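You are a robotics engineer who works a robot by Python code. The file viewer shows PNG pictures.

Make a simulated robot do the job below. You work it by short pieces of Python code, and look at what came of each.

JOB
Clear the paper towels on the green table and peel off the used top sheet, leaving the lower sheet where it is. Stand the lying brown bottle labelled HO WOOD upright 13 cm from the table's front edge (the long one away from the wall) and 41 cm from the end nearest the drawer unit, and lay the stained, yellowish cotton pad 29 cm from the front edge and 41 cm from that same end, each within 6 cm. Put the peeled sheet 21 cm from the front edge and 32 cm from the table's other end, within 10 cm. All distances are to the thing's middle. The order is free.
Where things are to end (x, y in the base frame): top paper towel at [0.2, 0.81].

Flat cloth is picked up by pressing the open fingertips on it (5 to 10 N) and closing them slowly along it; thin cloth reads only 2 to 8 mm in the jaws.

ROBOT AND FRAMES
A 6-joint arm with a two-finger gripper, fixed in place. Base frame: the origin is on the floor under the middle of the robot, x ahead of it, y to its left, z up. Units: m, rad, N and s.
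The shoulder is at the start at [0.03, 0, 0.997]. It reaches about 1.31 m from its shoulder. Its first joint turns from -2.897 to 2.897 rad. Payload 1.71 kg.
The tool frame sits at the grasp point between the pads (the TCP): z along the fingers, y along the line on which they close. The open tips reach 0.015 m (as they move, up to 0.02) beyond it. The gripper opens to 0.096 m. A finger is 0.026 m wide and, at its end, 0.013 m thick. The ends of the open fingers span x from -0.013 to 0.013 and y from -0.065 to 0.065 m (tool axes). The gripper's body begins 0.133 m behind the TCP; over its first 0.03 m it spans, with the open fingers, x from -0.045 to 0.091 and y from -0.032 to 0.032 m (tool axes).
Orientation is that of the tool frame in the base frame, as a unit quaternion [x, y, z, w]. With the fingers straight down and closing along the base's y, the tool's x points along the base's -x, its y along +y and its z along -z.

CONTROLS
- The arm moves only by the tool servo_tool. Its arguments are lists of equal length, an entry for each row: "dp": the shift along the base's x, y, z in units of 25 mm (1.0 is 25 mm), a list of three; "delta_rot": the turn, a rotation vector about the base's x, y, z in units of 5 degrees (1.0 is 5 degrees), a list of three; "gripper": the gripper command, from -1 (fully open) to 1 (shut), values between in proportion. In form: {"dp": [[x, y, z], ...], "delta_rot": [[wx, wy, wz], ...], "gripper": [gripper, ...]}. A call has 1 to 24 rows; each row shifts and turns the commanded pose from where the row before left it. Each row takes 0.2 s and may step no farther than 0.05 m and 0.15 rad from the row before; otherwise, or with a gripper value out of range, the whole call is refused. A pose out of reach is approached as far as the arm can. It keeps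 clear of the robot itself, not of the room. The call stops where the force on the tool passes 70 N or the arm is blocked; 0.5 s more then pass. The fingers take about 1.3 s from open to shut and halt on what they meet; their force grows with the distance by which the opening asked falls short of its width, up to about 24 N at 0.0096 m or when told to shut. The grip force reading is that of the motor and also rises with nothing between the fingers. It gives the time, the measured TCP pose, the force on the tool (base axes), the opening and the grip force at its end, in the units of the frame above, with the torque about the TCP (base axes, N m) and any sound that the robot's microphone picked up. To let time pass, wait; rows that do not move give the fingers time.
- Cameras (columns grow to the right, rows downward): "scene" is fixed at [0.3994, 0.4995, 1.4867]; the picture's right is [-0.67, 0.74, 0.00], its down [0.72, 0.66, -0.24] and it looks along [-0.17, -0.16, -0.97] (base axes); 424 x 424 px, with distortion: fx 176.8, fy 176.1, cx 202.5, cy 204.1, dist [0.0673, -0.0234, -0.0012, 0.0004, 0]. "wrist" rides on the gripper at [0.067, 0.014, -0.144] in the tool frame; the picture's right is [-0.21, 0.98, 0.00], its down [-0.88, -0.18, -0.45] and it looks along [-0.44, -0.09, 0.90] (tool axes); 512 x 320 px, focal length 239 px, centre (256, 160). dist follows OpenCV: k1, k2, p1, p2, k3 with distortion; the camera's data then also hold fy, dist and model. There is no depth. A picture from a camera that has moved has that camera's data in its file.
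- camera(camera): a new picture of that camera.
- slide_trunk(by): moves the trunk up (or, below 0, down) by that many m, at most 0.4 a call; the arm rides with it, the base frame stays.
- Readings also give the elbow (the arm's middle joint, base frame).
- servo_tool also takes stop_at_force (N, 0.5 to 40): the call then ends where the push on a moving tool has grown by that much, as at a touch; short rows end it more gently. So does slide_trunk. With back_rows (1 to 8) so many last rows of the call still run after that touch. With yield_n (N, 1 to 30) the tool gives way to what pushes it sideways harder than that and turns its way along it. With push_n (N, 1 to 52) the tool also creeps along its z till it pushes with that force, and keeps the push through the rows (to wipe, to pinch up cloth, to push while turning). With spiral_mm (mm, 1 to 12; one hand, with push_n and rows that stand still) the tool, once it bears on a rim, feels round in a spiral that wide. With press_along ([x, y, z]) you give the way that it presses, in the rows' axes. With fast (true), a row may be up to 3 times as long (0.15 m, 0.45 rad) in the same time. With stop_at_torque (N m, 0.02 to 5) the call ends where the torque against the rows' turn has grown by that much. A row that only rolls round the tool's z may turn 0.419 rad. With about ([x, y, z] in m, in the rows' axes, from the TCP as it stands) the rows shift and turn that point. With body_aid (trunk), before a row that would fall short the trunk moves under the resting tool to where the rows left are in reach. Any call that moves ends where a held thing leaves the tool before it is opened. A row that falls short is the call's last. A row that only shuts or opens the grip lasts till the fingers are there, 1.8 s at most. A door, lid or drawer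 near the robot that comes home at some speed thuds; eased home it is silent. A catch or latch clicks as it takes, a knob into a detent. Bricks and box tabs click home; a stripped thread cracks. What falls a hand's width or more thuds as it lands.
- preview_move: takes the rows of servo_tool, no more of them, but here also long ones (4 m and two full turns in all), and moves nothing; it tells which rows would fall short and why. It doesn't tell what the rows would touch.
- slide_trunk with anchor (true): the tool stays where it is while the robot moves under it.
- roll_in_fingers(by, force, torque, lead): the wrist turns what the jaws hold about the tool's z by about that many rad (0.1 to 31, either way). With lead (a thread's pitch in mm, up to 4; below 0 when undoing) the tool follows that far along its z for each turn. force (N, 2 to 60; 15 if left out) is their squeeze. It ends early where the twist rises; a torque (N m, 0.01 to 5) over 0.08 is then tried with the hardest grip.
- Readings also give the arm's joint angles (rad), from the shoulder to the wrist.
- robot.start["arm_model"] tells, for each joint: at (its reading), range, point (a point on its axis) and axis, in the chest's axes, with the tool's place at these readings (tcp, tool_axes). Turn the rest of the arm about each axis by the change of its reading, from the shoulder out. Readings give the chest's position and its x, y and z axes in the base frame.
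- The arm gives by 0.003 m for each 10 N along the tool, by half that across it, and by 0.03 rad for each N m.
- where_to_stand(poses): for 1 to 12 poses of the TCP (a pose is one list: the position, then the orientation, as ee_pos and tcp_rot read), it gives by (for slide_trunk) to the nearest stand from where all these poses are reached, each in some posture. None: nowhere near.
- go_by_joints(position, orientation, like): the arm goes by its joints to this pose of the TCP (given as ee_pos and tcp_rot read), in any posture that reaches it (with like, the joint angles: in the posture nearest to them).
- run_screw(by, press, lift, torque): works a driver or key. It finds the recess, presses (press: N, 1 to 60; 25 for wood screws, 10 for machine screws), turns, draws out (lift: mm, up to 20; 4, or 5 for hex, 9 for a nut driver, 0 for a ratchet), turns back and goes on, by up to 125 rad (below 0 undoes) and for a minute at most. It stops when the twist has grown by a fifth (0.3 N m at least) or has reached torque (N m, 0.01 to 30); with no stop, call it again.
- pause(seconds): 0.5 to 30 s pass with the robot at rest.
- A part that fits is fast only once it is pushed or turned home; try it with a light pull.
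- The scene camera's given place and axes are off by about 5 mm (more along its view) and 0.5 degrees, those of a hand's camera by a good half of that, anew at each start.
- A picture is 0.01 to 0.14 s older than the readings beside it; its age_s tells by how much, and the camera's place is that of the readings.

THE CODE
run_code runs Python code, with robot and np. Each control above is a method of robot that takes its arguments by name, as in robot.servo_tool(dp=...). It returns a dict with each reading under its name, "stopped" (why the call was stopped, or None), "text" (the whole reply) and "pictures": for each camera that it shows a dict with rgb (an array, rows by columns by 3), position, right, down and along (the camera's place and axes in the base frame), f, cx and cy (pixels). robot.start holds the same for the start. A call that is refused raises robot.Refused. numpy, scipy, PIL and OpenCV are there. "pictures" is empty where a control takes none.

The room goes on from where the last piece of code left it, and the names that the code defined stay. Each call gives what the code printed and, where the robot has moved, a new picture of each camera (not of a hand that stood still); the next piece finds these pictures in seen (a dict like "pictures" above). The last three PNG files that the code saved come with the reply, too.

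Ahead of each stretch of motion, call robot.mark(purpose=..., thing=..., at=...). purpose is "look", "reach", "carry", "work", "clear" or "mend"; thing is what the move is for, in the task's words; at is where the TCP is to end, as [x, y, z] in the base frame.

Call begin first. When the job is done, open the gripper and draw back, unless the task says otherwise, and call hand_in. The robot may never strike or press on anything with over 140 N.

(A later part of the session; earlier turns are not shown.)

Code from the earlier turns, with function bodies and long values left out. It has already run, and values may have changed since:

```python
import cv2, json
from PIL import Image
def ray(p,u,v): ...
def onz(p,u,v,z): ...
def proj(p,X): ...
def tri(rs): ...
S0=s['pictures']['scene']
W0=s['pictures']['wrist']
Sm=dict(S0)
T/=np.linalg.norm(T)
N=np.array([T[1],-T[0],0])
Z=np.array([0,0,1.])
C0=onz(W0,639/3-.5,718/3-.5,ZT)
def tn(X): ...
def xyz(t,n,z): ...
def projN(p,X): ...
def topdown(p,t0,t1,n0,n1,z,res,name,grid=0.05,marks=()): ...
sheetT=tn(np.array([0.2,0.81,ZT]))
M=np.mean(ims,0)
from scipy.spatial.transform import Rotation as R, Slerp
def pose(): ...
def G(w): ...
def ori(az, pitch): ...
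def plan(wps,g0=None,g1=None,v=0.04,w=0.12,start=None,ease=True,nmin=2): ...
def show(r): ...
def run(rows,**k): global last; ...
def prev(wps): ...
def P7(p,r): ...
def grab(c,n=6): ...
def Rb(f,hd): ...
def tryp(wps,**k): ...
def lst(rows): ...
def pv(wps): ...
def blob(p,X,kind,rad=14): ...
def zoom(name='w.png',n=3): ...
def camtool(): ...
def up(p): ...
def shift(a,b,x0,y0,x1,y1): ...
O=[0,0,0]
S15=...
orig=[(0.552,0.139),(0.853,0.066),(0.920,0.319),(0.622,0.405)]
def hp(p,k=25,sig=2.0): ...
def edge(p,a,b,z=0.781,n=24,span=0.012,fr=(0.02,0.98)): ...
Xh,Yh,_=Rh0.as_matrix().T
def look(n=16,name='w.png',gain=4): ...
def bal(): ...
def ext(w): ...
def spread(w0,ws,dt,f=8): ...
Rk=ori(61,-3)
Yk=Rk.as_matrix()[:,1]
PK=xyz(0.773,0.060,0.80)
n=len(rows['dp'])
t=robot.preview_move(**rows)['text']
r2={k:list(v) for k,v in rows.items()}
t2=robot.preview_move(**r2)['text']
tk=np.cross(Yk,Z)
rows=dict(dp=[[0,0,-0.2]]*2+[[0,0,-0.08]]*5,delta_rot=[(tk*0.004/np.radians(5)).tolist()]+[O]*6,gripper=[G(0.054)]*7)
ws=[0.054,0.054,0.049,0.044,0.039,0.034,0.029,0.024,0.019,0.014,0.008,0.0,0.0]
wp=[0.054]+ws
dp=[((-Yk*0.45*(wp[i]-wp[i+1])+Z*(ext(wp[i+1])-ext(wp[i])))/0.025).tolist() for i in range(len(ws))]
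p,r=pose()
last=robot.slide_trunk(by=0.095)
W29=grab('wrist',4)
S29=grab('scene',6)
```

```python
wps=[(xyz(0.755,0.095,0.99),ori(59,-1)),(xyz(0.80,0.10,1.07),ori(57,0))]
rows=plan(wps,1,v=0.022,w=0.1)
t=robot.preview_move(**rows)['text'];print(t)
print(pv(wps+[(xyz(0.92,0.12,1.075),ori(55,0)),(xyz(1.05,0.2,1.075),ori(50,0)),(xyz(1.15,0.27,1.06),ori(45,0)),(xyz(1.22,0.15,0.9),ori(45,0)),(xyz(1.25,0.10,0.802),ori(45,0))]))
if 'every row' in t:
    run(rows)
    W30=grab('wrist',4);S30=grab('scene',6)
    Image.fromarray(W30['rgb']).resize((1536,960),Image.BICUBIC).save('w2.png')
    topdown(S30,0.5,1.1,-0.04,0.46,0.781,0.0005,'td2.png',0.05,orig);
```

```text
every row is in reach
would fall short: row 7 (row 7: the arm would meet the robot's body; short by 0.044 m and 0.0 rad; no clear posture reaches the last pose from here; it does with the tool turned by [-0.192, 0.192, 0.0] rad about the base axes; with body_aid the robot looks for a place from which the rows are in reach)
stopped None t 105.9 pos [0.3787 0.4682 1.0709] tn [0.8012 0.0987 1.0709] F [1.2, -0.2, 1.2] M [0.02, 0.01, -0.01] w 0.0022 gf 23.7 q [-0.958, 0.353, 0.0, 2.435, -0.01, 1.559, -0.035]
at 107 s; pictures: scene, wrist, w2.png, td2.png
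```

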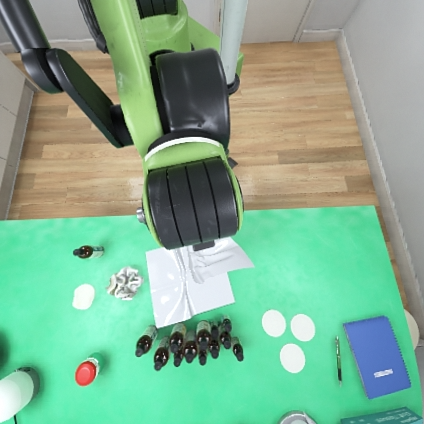

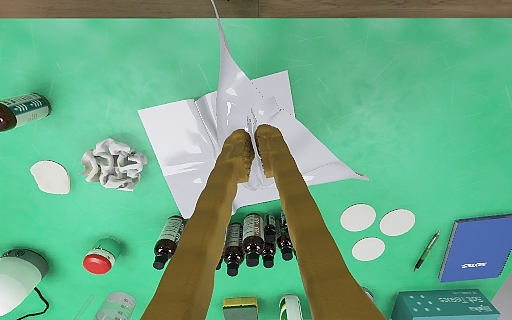

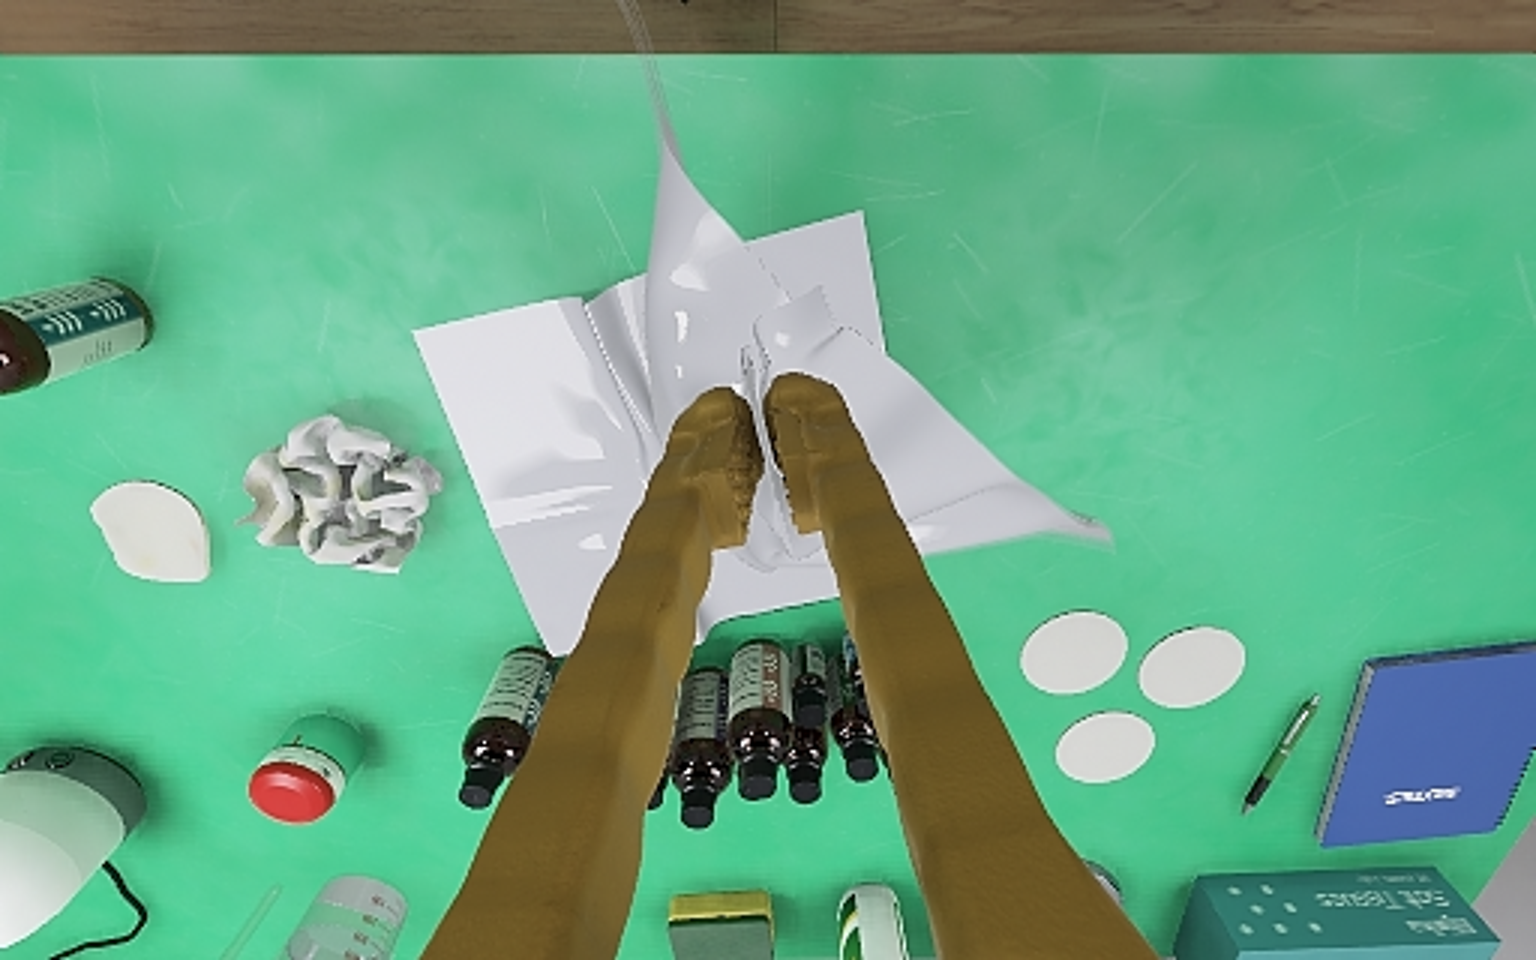

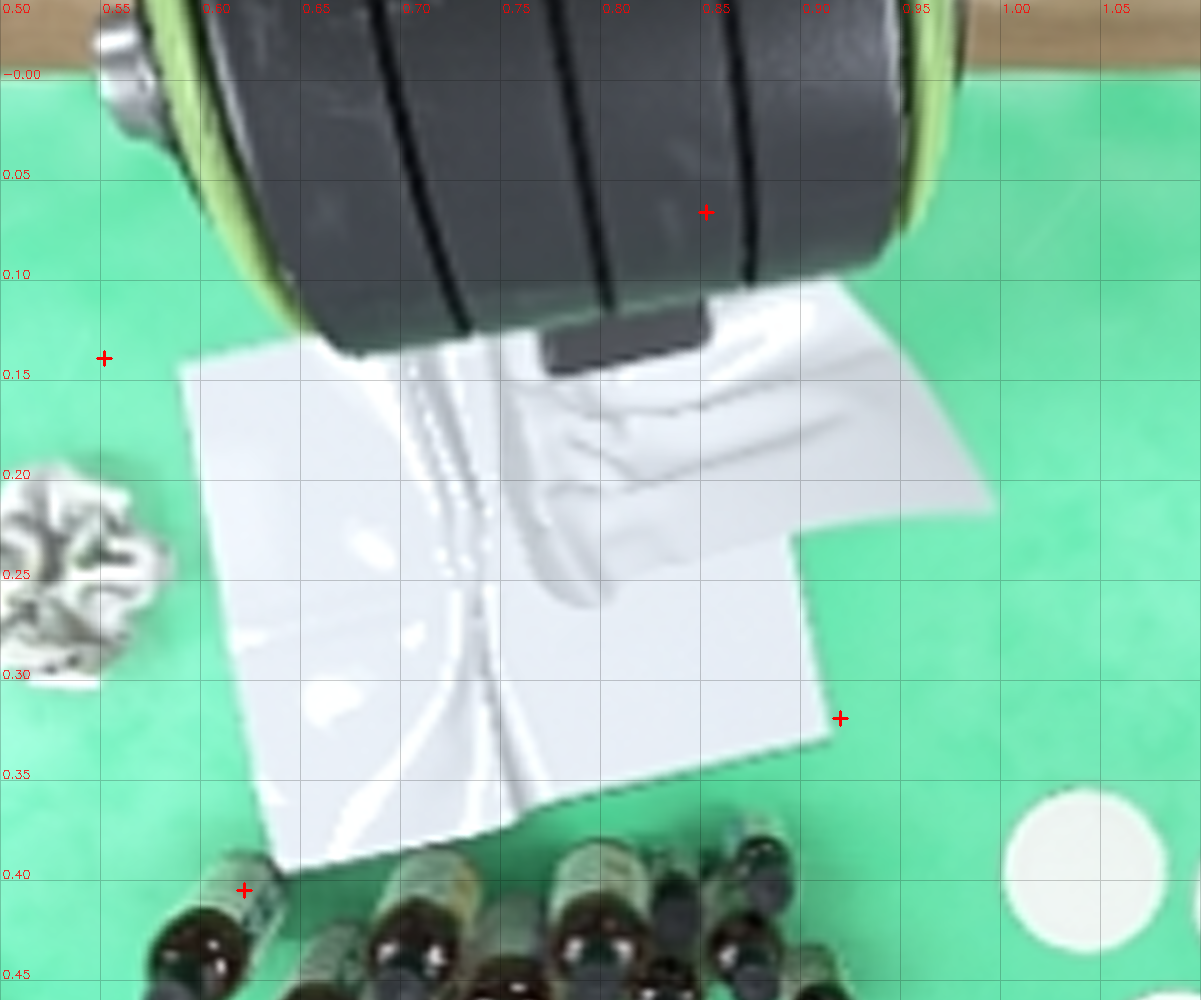

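```python
print(tn(tri([ray(W30,1113/3-.5,548/3-.5),ray(S30,*proj(S30,xyz(0.998,0.215,0.781)))])[0]))
for te,ne in [(1.18,0.10),(1.20,0.10),(1.215,0.105),(1.23,0.11)]:
    print(te,ne,pv([(xyz(0.92,0.115,1.07),ori(55,0)),(xyz(1.04,0.21,1.06),ori(52,0)),(xyz(1.11,0.21,0.98),ori(50,0)),(xyz(te-0.025,ne+0.035,0.885),ori(50,0)),(xyz(te,ne,0.80),ori(50,0))])[:150])
```

```text
[0.95381361 0.1967705  0.94448537]
1.18 0.1 every row is in reach
1.2 0.1 every row is in reach
1.215 0.105 every row is in reach
1.23 0.11 every row is in reach
at 110 s; pictures: scene, wrist
```

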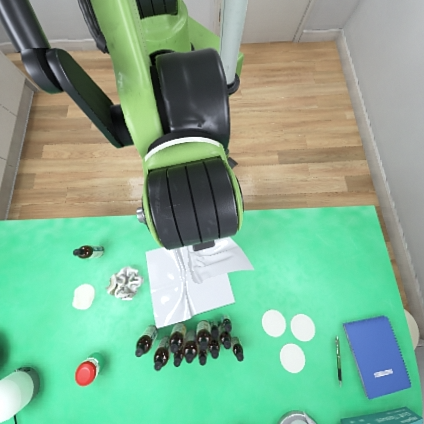

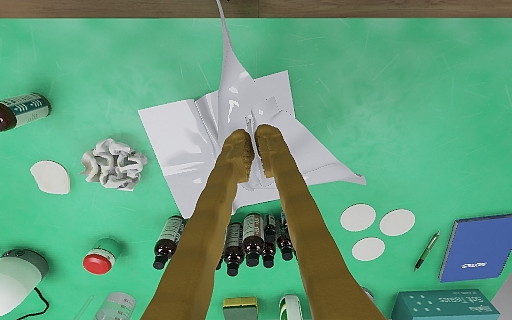

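```python
END=xyz(1.215,0.11,0.803)
robot.mark(purpose='carry',thing='top paper towel',at=END.tolist())
wps=[(xyz(0.92,0.125,1.07),ori(55,0)),(xyz(1.03,0.235,1.055),ori(52,0)),(xyz(1.10,0.225,0.985),ori(50,0)),(xyz(1.18,0.17,0.92),ori(50,0))]
rows=plan(wps,1,v=0.028,w=0.1)
t=robot.preview_move(**rows)['text'];print(t,len(rows['dp']))
if 'every row' in t:
    run(rows)
    W31=grab('wrist',2);S31=grab('scene',3)
    Image.fromarray(W31['rgb']).resize((1536,960),Image.BICUBIC).save('w2.png')
    topdown(S31,0.5,1.5,-0.04,0.56,0.781,0.0007,'td2.png',0.05,orig+[sheetT]);
```

```text
every row is in reach 20
stopped None t 114.9 pos [0.163  0.7868 0.9226] tn [1.1793 0.1699 0.9226] F [-0.6, 0.4, 0.2] M [0.01, -0.01, 0.01] w 0.0022 gf 23.8 q [-1.428, 0.901, 0.0, 2.421, -0.017, 1.564, 0.552]
at 116 s; pictures: scene, wrist, w2.png, td2.png
```

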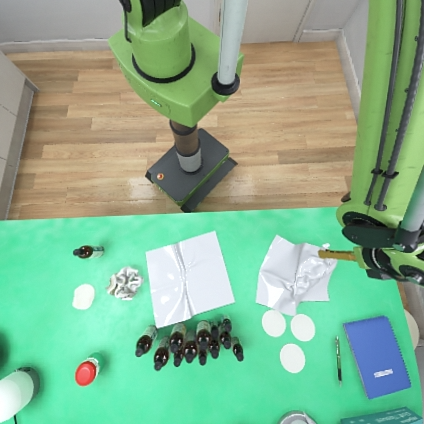

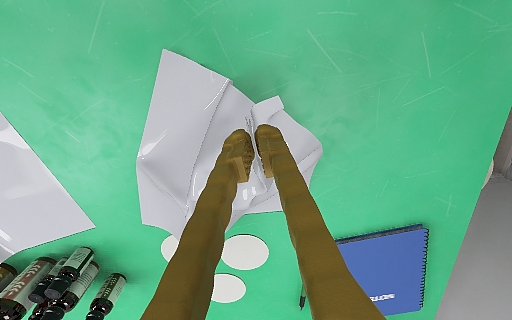

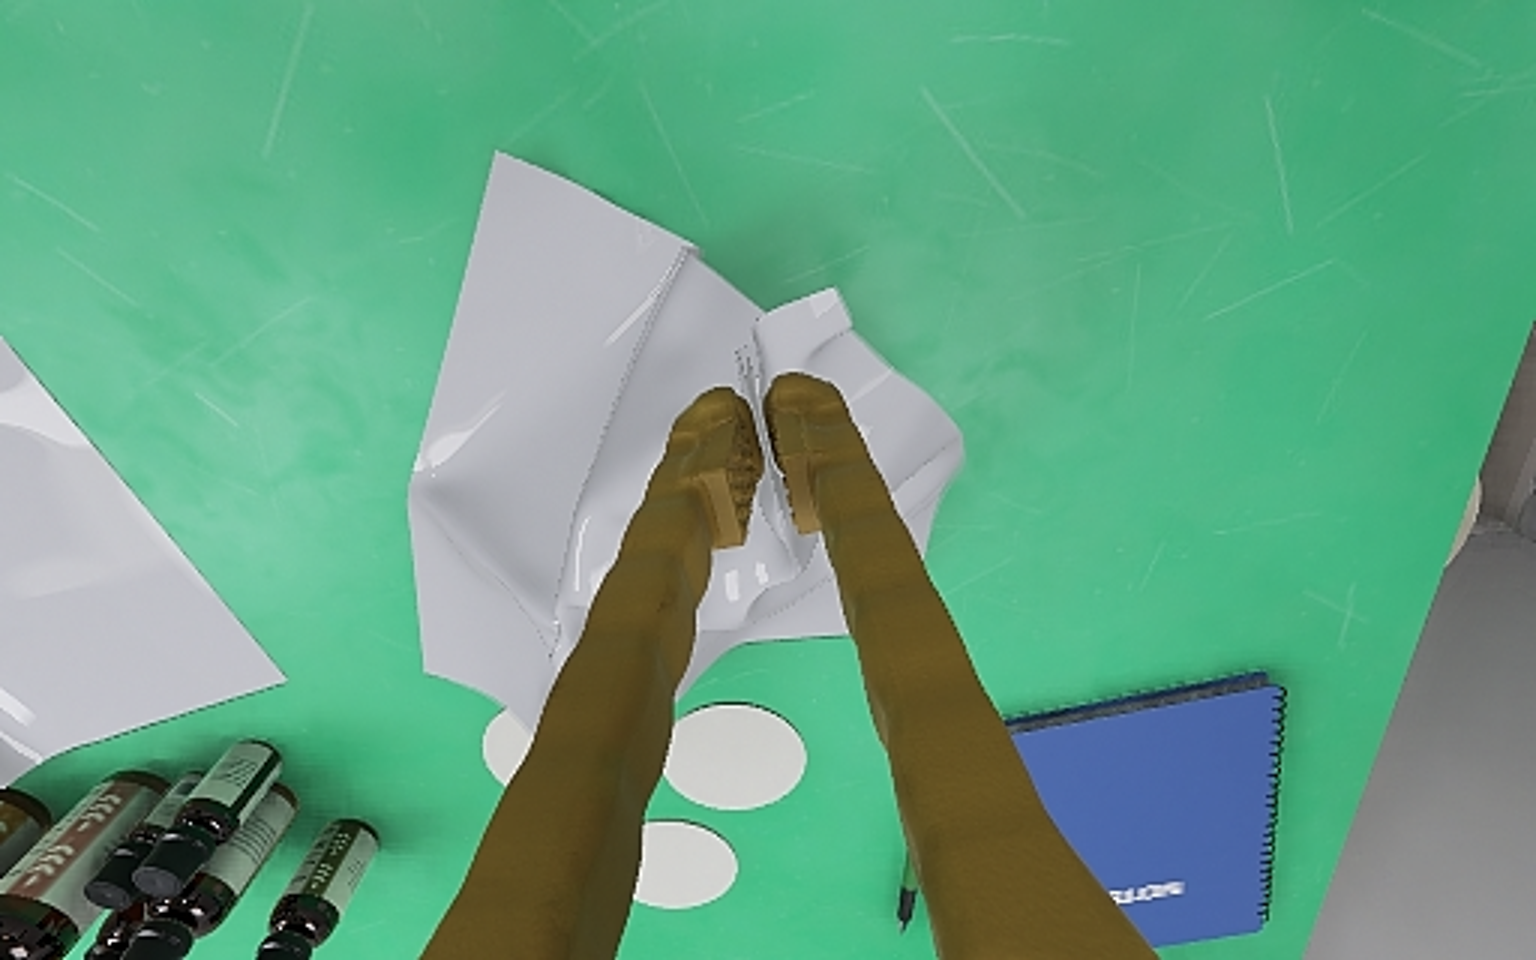

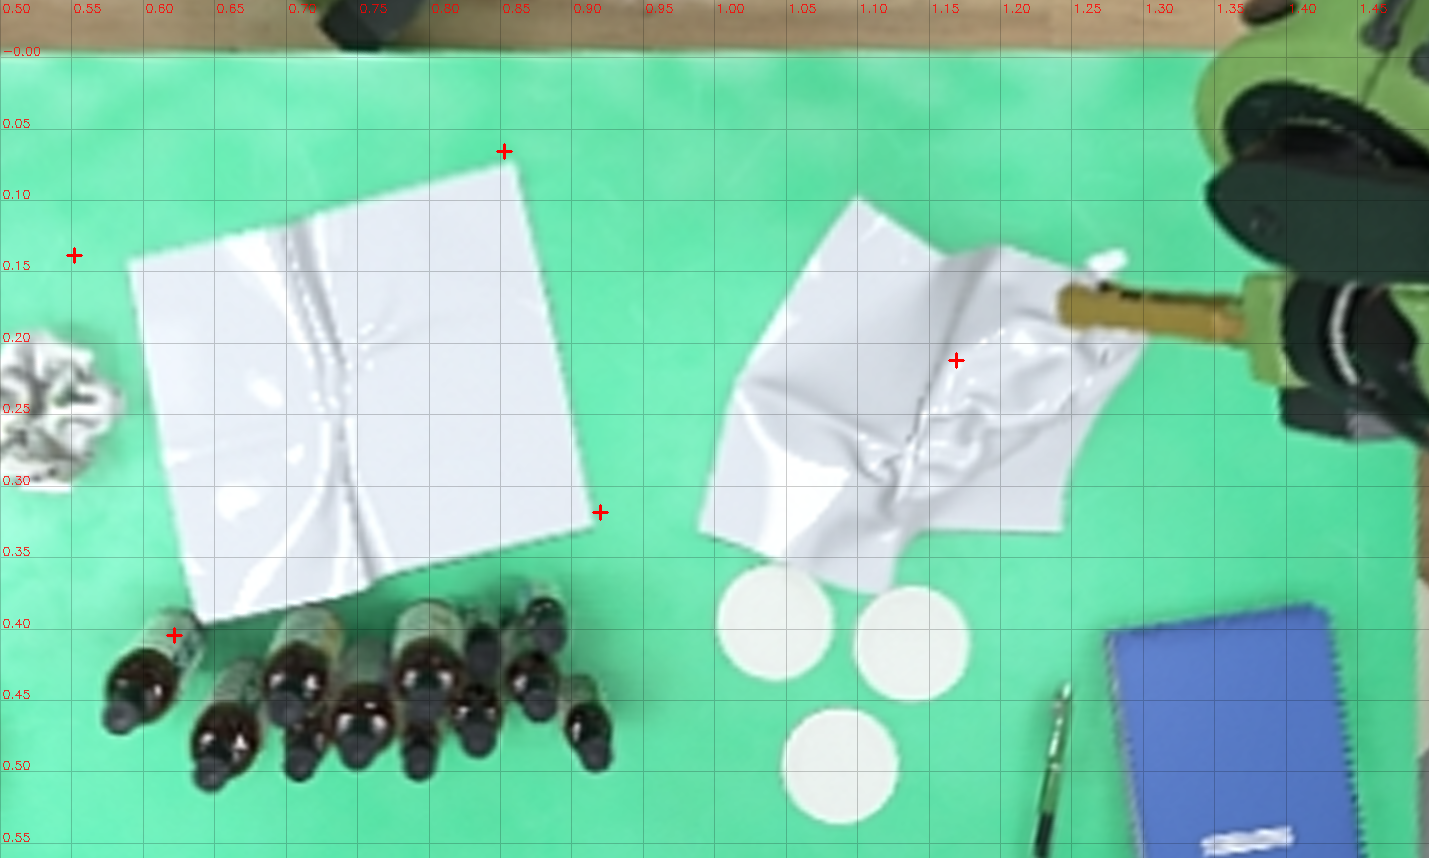

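```python
lean=R.from_rotvec(np.cross(-Z,T)*np.radians(4))
END=xyz(1.245,0.108,0.803);Re=lean*ori(52,0)
print(Re.as_matrix()[:,2]@T)
rows=plan([(xyz(1.222,0.13,0.865),lean*ori(51,0)),(END,Re)],1,v=0.022,w=0.1)
t=robot.preview_move(**rows)['text'];print(t,len(rows['dp']))
if 'every row' in t:
    robot.mark(purpose='carry',thing='top paper towel',at=END.tolist())
    run(rows)
    robot.mark(purpose='clear',thing='top paper towel',at=xyz(1.21,0.07,0.98).tolist())
    run(dict(dp=[O],delta_rot=[O],gripper=[G(0.06)]))
    W32=grab('wrist',2);S32=grab('scene',3)
    Image.fromarray(W32['rgb']).resize((1536,960),Image.BICUBIC).save('w2.png')
    topdown(S32,0.5,1.5,-0.04,0.56,0.781,0.0007,'td2.png',0.05,orig+[sheetT]);
```

```text
0.0697564737441253
every row is in reach 9
stopped None t 120.8 pos [0.0713 0.7904 0.8004] tn [1.2464 0.1073 0.8004] F [-0.5, -0.3, 0.9] M [0.01, 0.01, 0.02] w 0.0022 gf 24.0 q [-1.522, 1.079, 0.0, 2.59, 0.038, 1.529, 0.618]
stopped None t 122.0 pos [0.0718 0.7903 0.802 ] tn [1.246  0.1076 0.802 ] F [-0.8, 1.2, 3.6] M [-0.06, -0.11, 0.04] w 0.0596 gf 0.1 q [-1.522, 1.075, 0.0, 2.592, 0.035, 1.527, 0.62]
at 122 s; pictures: scene, wrist, w2.png, td2.png
```

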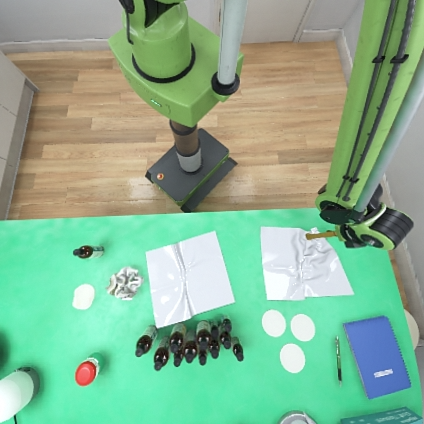

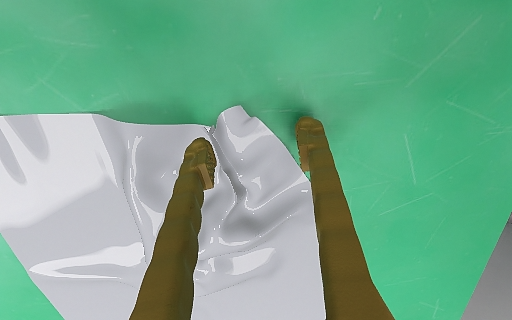

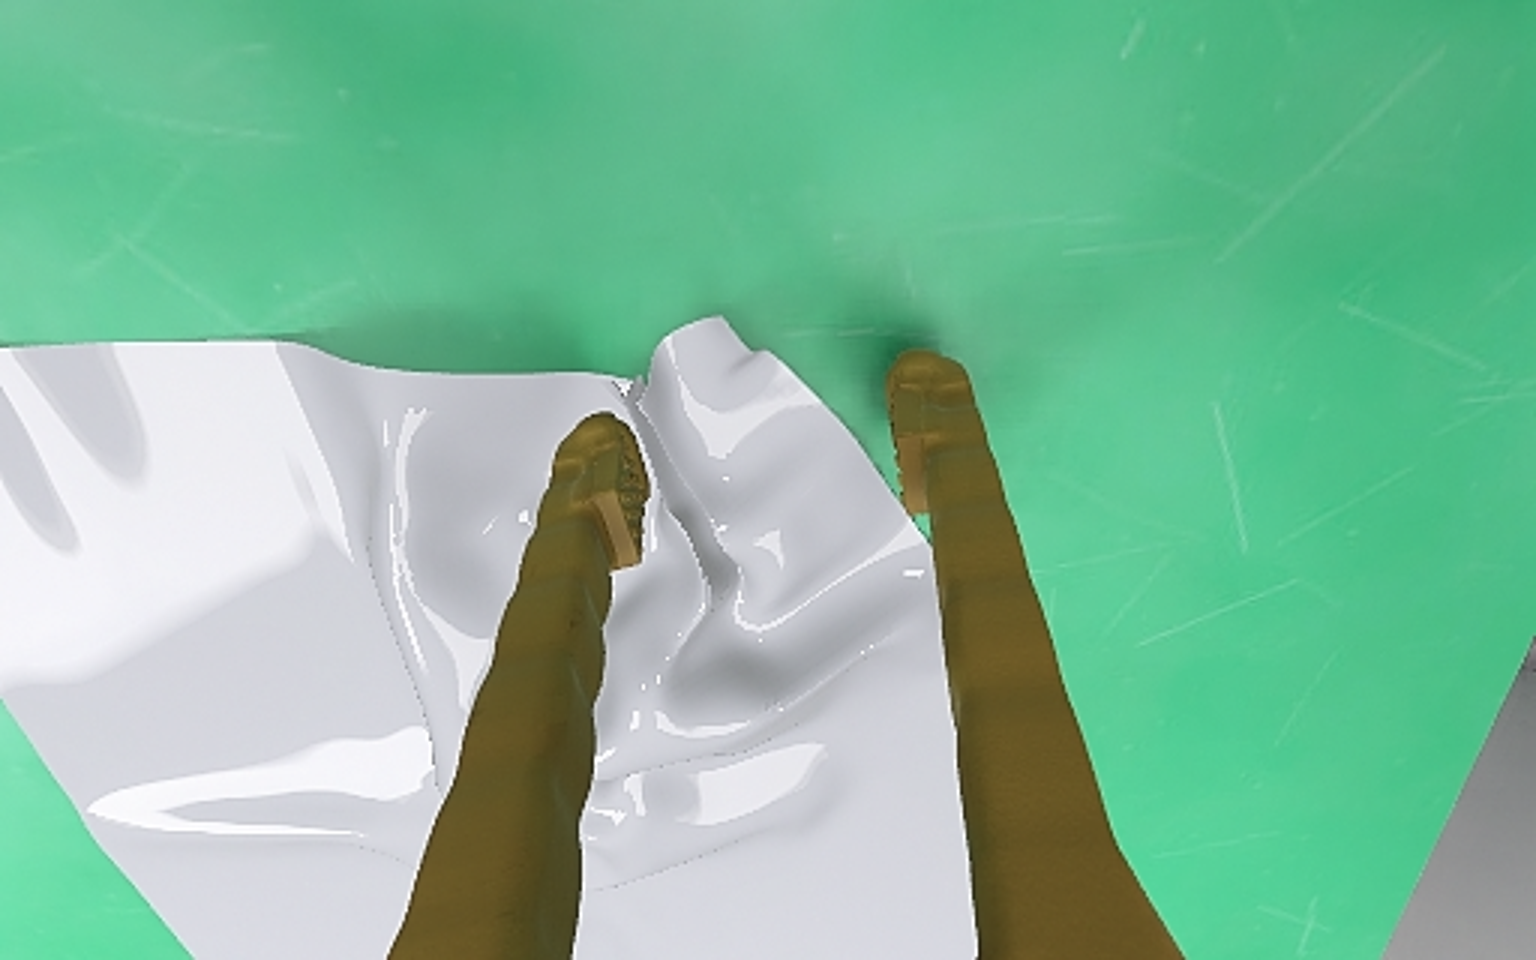

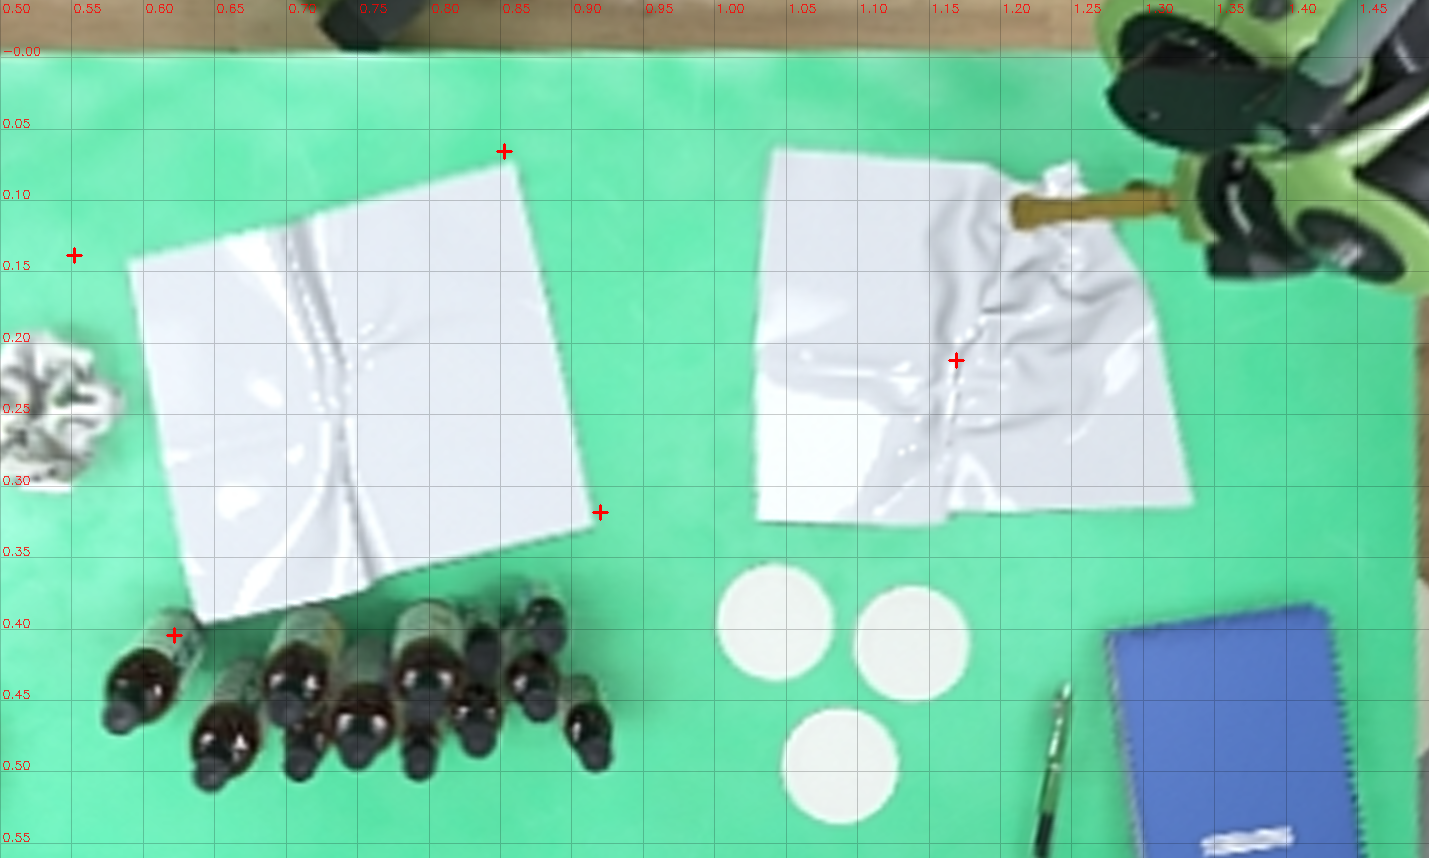

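```python
p,r=pose();tg=xyz(1.18,0.085,0.98)
rows=plan([(p+[0,0,0.05]-0.003*T,r),(tg,ori(55,0))],G(0.06),-1,v=0.035)
n=len(rows['dp']);rows['gripper']=np.interp(np.arange(n),[2,n-2],[G(0.06),-1]).tolist()
t=robot.preview_move(**rows)['text'];print(t,n)
if 'every row' in t:
    robot.mark(purpose='clear',thing='top paper towel',at=tg.tolist())
    run(rows)
    W33=grab('wrist',4);S33=grab('scene',8)
    a=topdown(Sm,0.1,1.52,-0.04,0.62,0.780,0.001,'td.png',0.1);b=topdown(S33,0.1,1.52,-0.04,0.62,0.780,0.001,'td.png',0.1,[(0.404,0.128),(0.404,0.288),sheetT])
    Image.fromarray(np.vstack([a,b])).save('td.png')
    d=np.abs(S33['m']-M).max(2);Image.fromarray(np.clip(d*4,0,255).astype(np.uint8)).resize((1060,1060),Image.BICUBIC).save('diff.png')
    Image.fromarray(W33['rgb']).resize((1536,960),Image.BICUBIC).save('w2.png')
    tt,nn=np.meshgrid(np.arange(0.25,1.45,0.001),np.arange(0.005,0.56,0.001));X=C0+tt[...,None]*T+nn[...,None]*N;X[...,2]=0.781
    im=cv2.remap(S33['rgb'],*projN(S33,X),cv2.INTER_LINEAR).astype(int)
    mk=((im[...,0]>170)&(im[...,1]-im[...,0]<35)).astype(np.uint8)
    k,lab,st,ce=cv2.connectedComponentsWithStats(mk)
    for i in range(1,k):
        if st[i,4]>2500: print(st[i,4],(ce[i]*0.001+[0.25,0.005]).round(3),xyz(*(ce[i]*0.001+[0.25,0.005]),0).round(3))
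    print('corner near drawers',tn(onz(W0,639/3-.5,718/3-.5,0.780)).round(3),'other',tn(onz(S0,1124/3-.5,616/3-.5,0.780)).round(3))
    print('bottle cap',tn(onz(S15,*proj(S15,xyz(0.333,0.130,0.781)),0.901)).round(3))
```

```text
every row is in reach 8
stopped None t 124.1 pos [0.103  0.7289 0.9786] tn [1.1804 0.0865 0.9786] F [-0.5, 0.6, 1.0] M [-0.04, -0.01, -0.01] w 0.0955 gf 0.1 q [-1.494, 0.726, 0.0, 2.438, -0.009, 1.567, 0.531]
65290 [1.165 0.204] [0.197 0.801 0.   ]
71447 [0.75  0.237] [0.513 0.53  0.   ]
6478 [0.52  0.247] [0.682 0.373 0.   ]
4408 [0.381 0.284] [0.807 0.3   0.   ]
4566 [1.042 0.395] [0.42  0.848 0.   ]
4622 [1.137 0.41 ] [0.363 0.926 0.   ]
4620 [1.087 0.495] [0.459 0.951 0.   ]
3200 [0.413 0.513] [0.946 0.484 0.   ]
corner near drawers [-0.007  0.002  0.78 ] other [ 1.492 -0.005  0.78 ]
bottle cap [0.414 0.131 0.901]
at 124 s; pictures: scene, wrist, td.png, diff.png, w2.png
```

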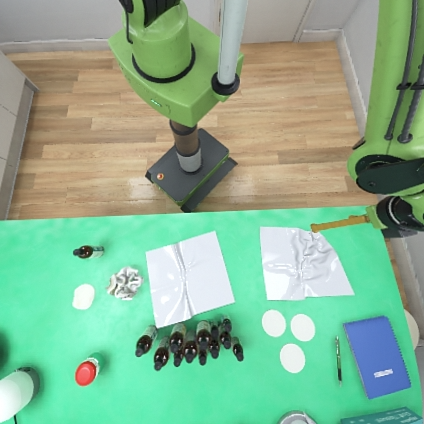

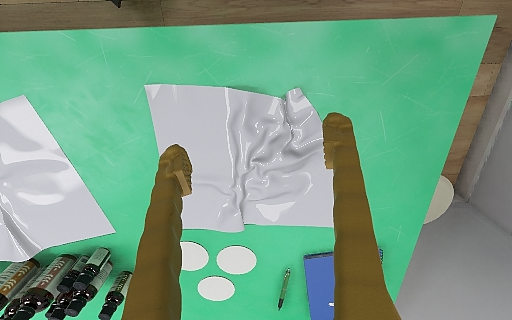

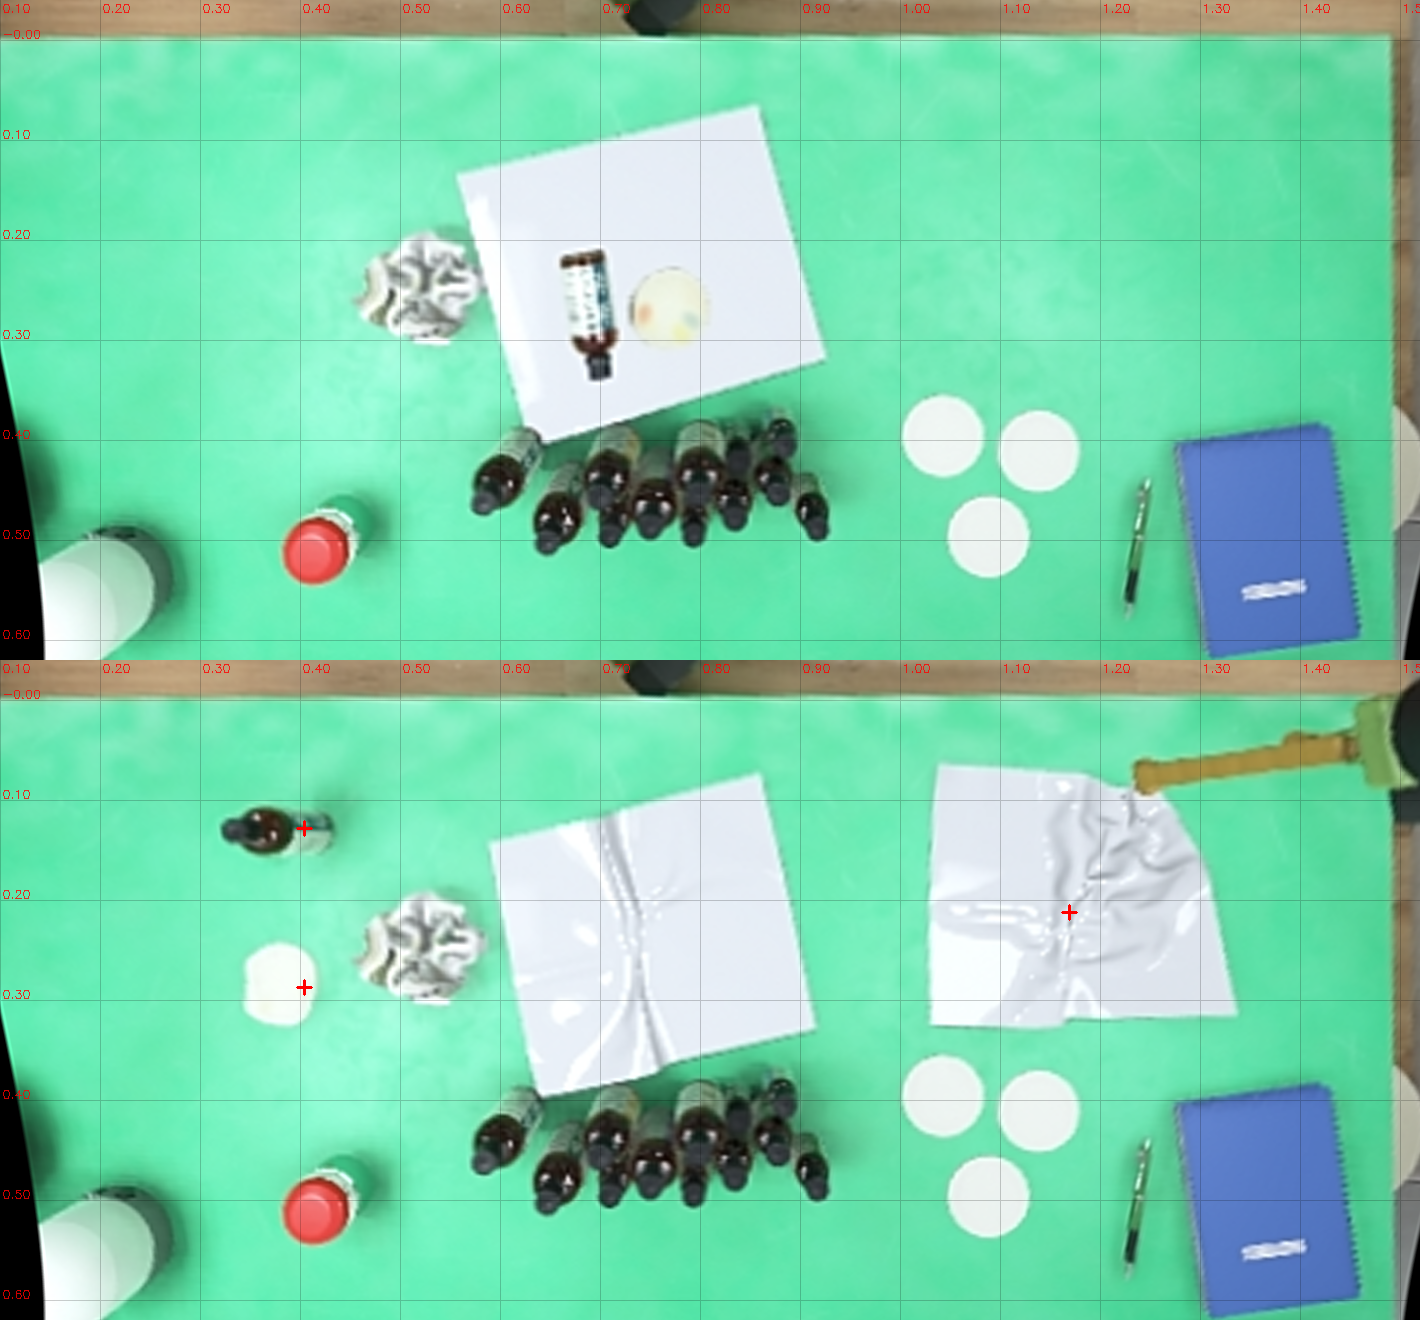

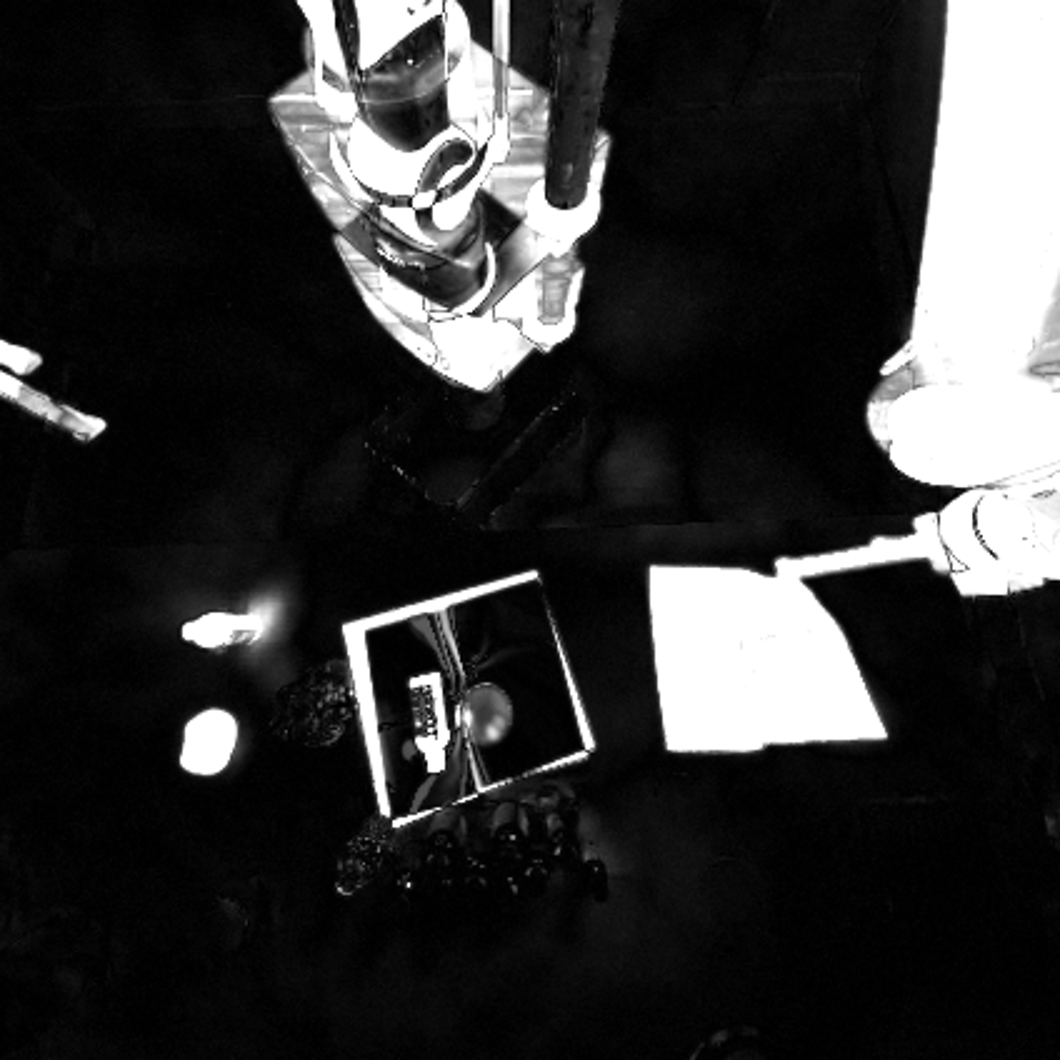

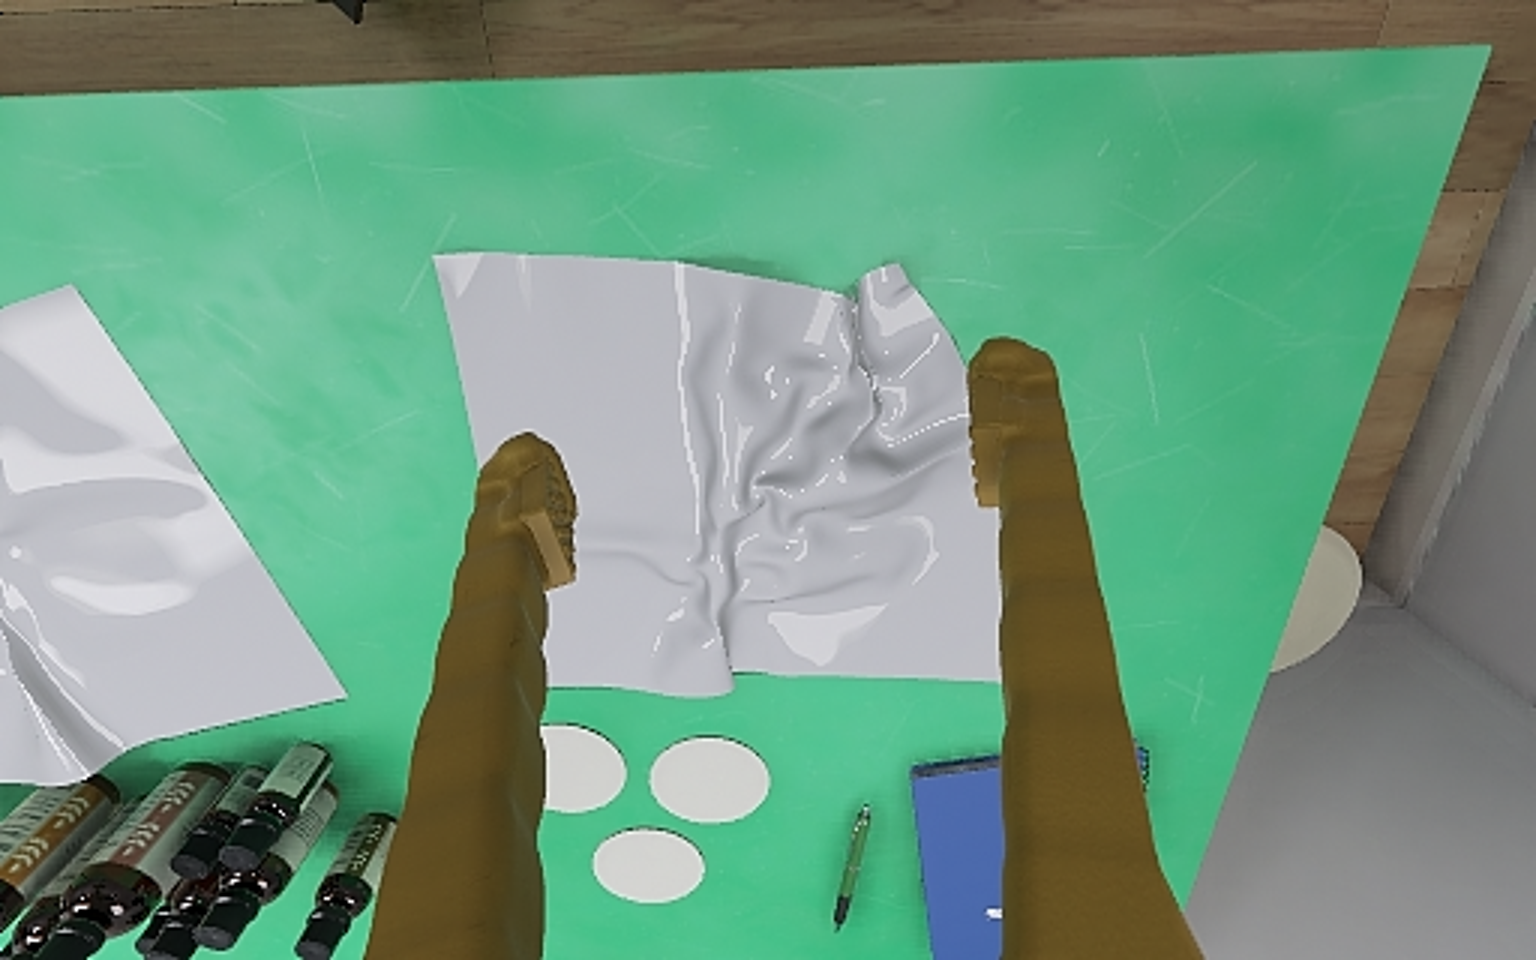

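Request:
hand_in()

```text
Handed in.
```

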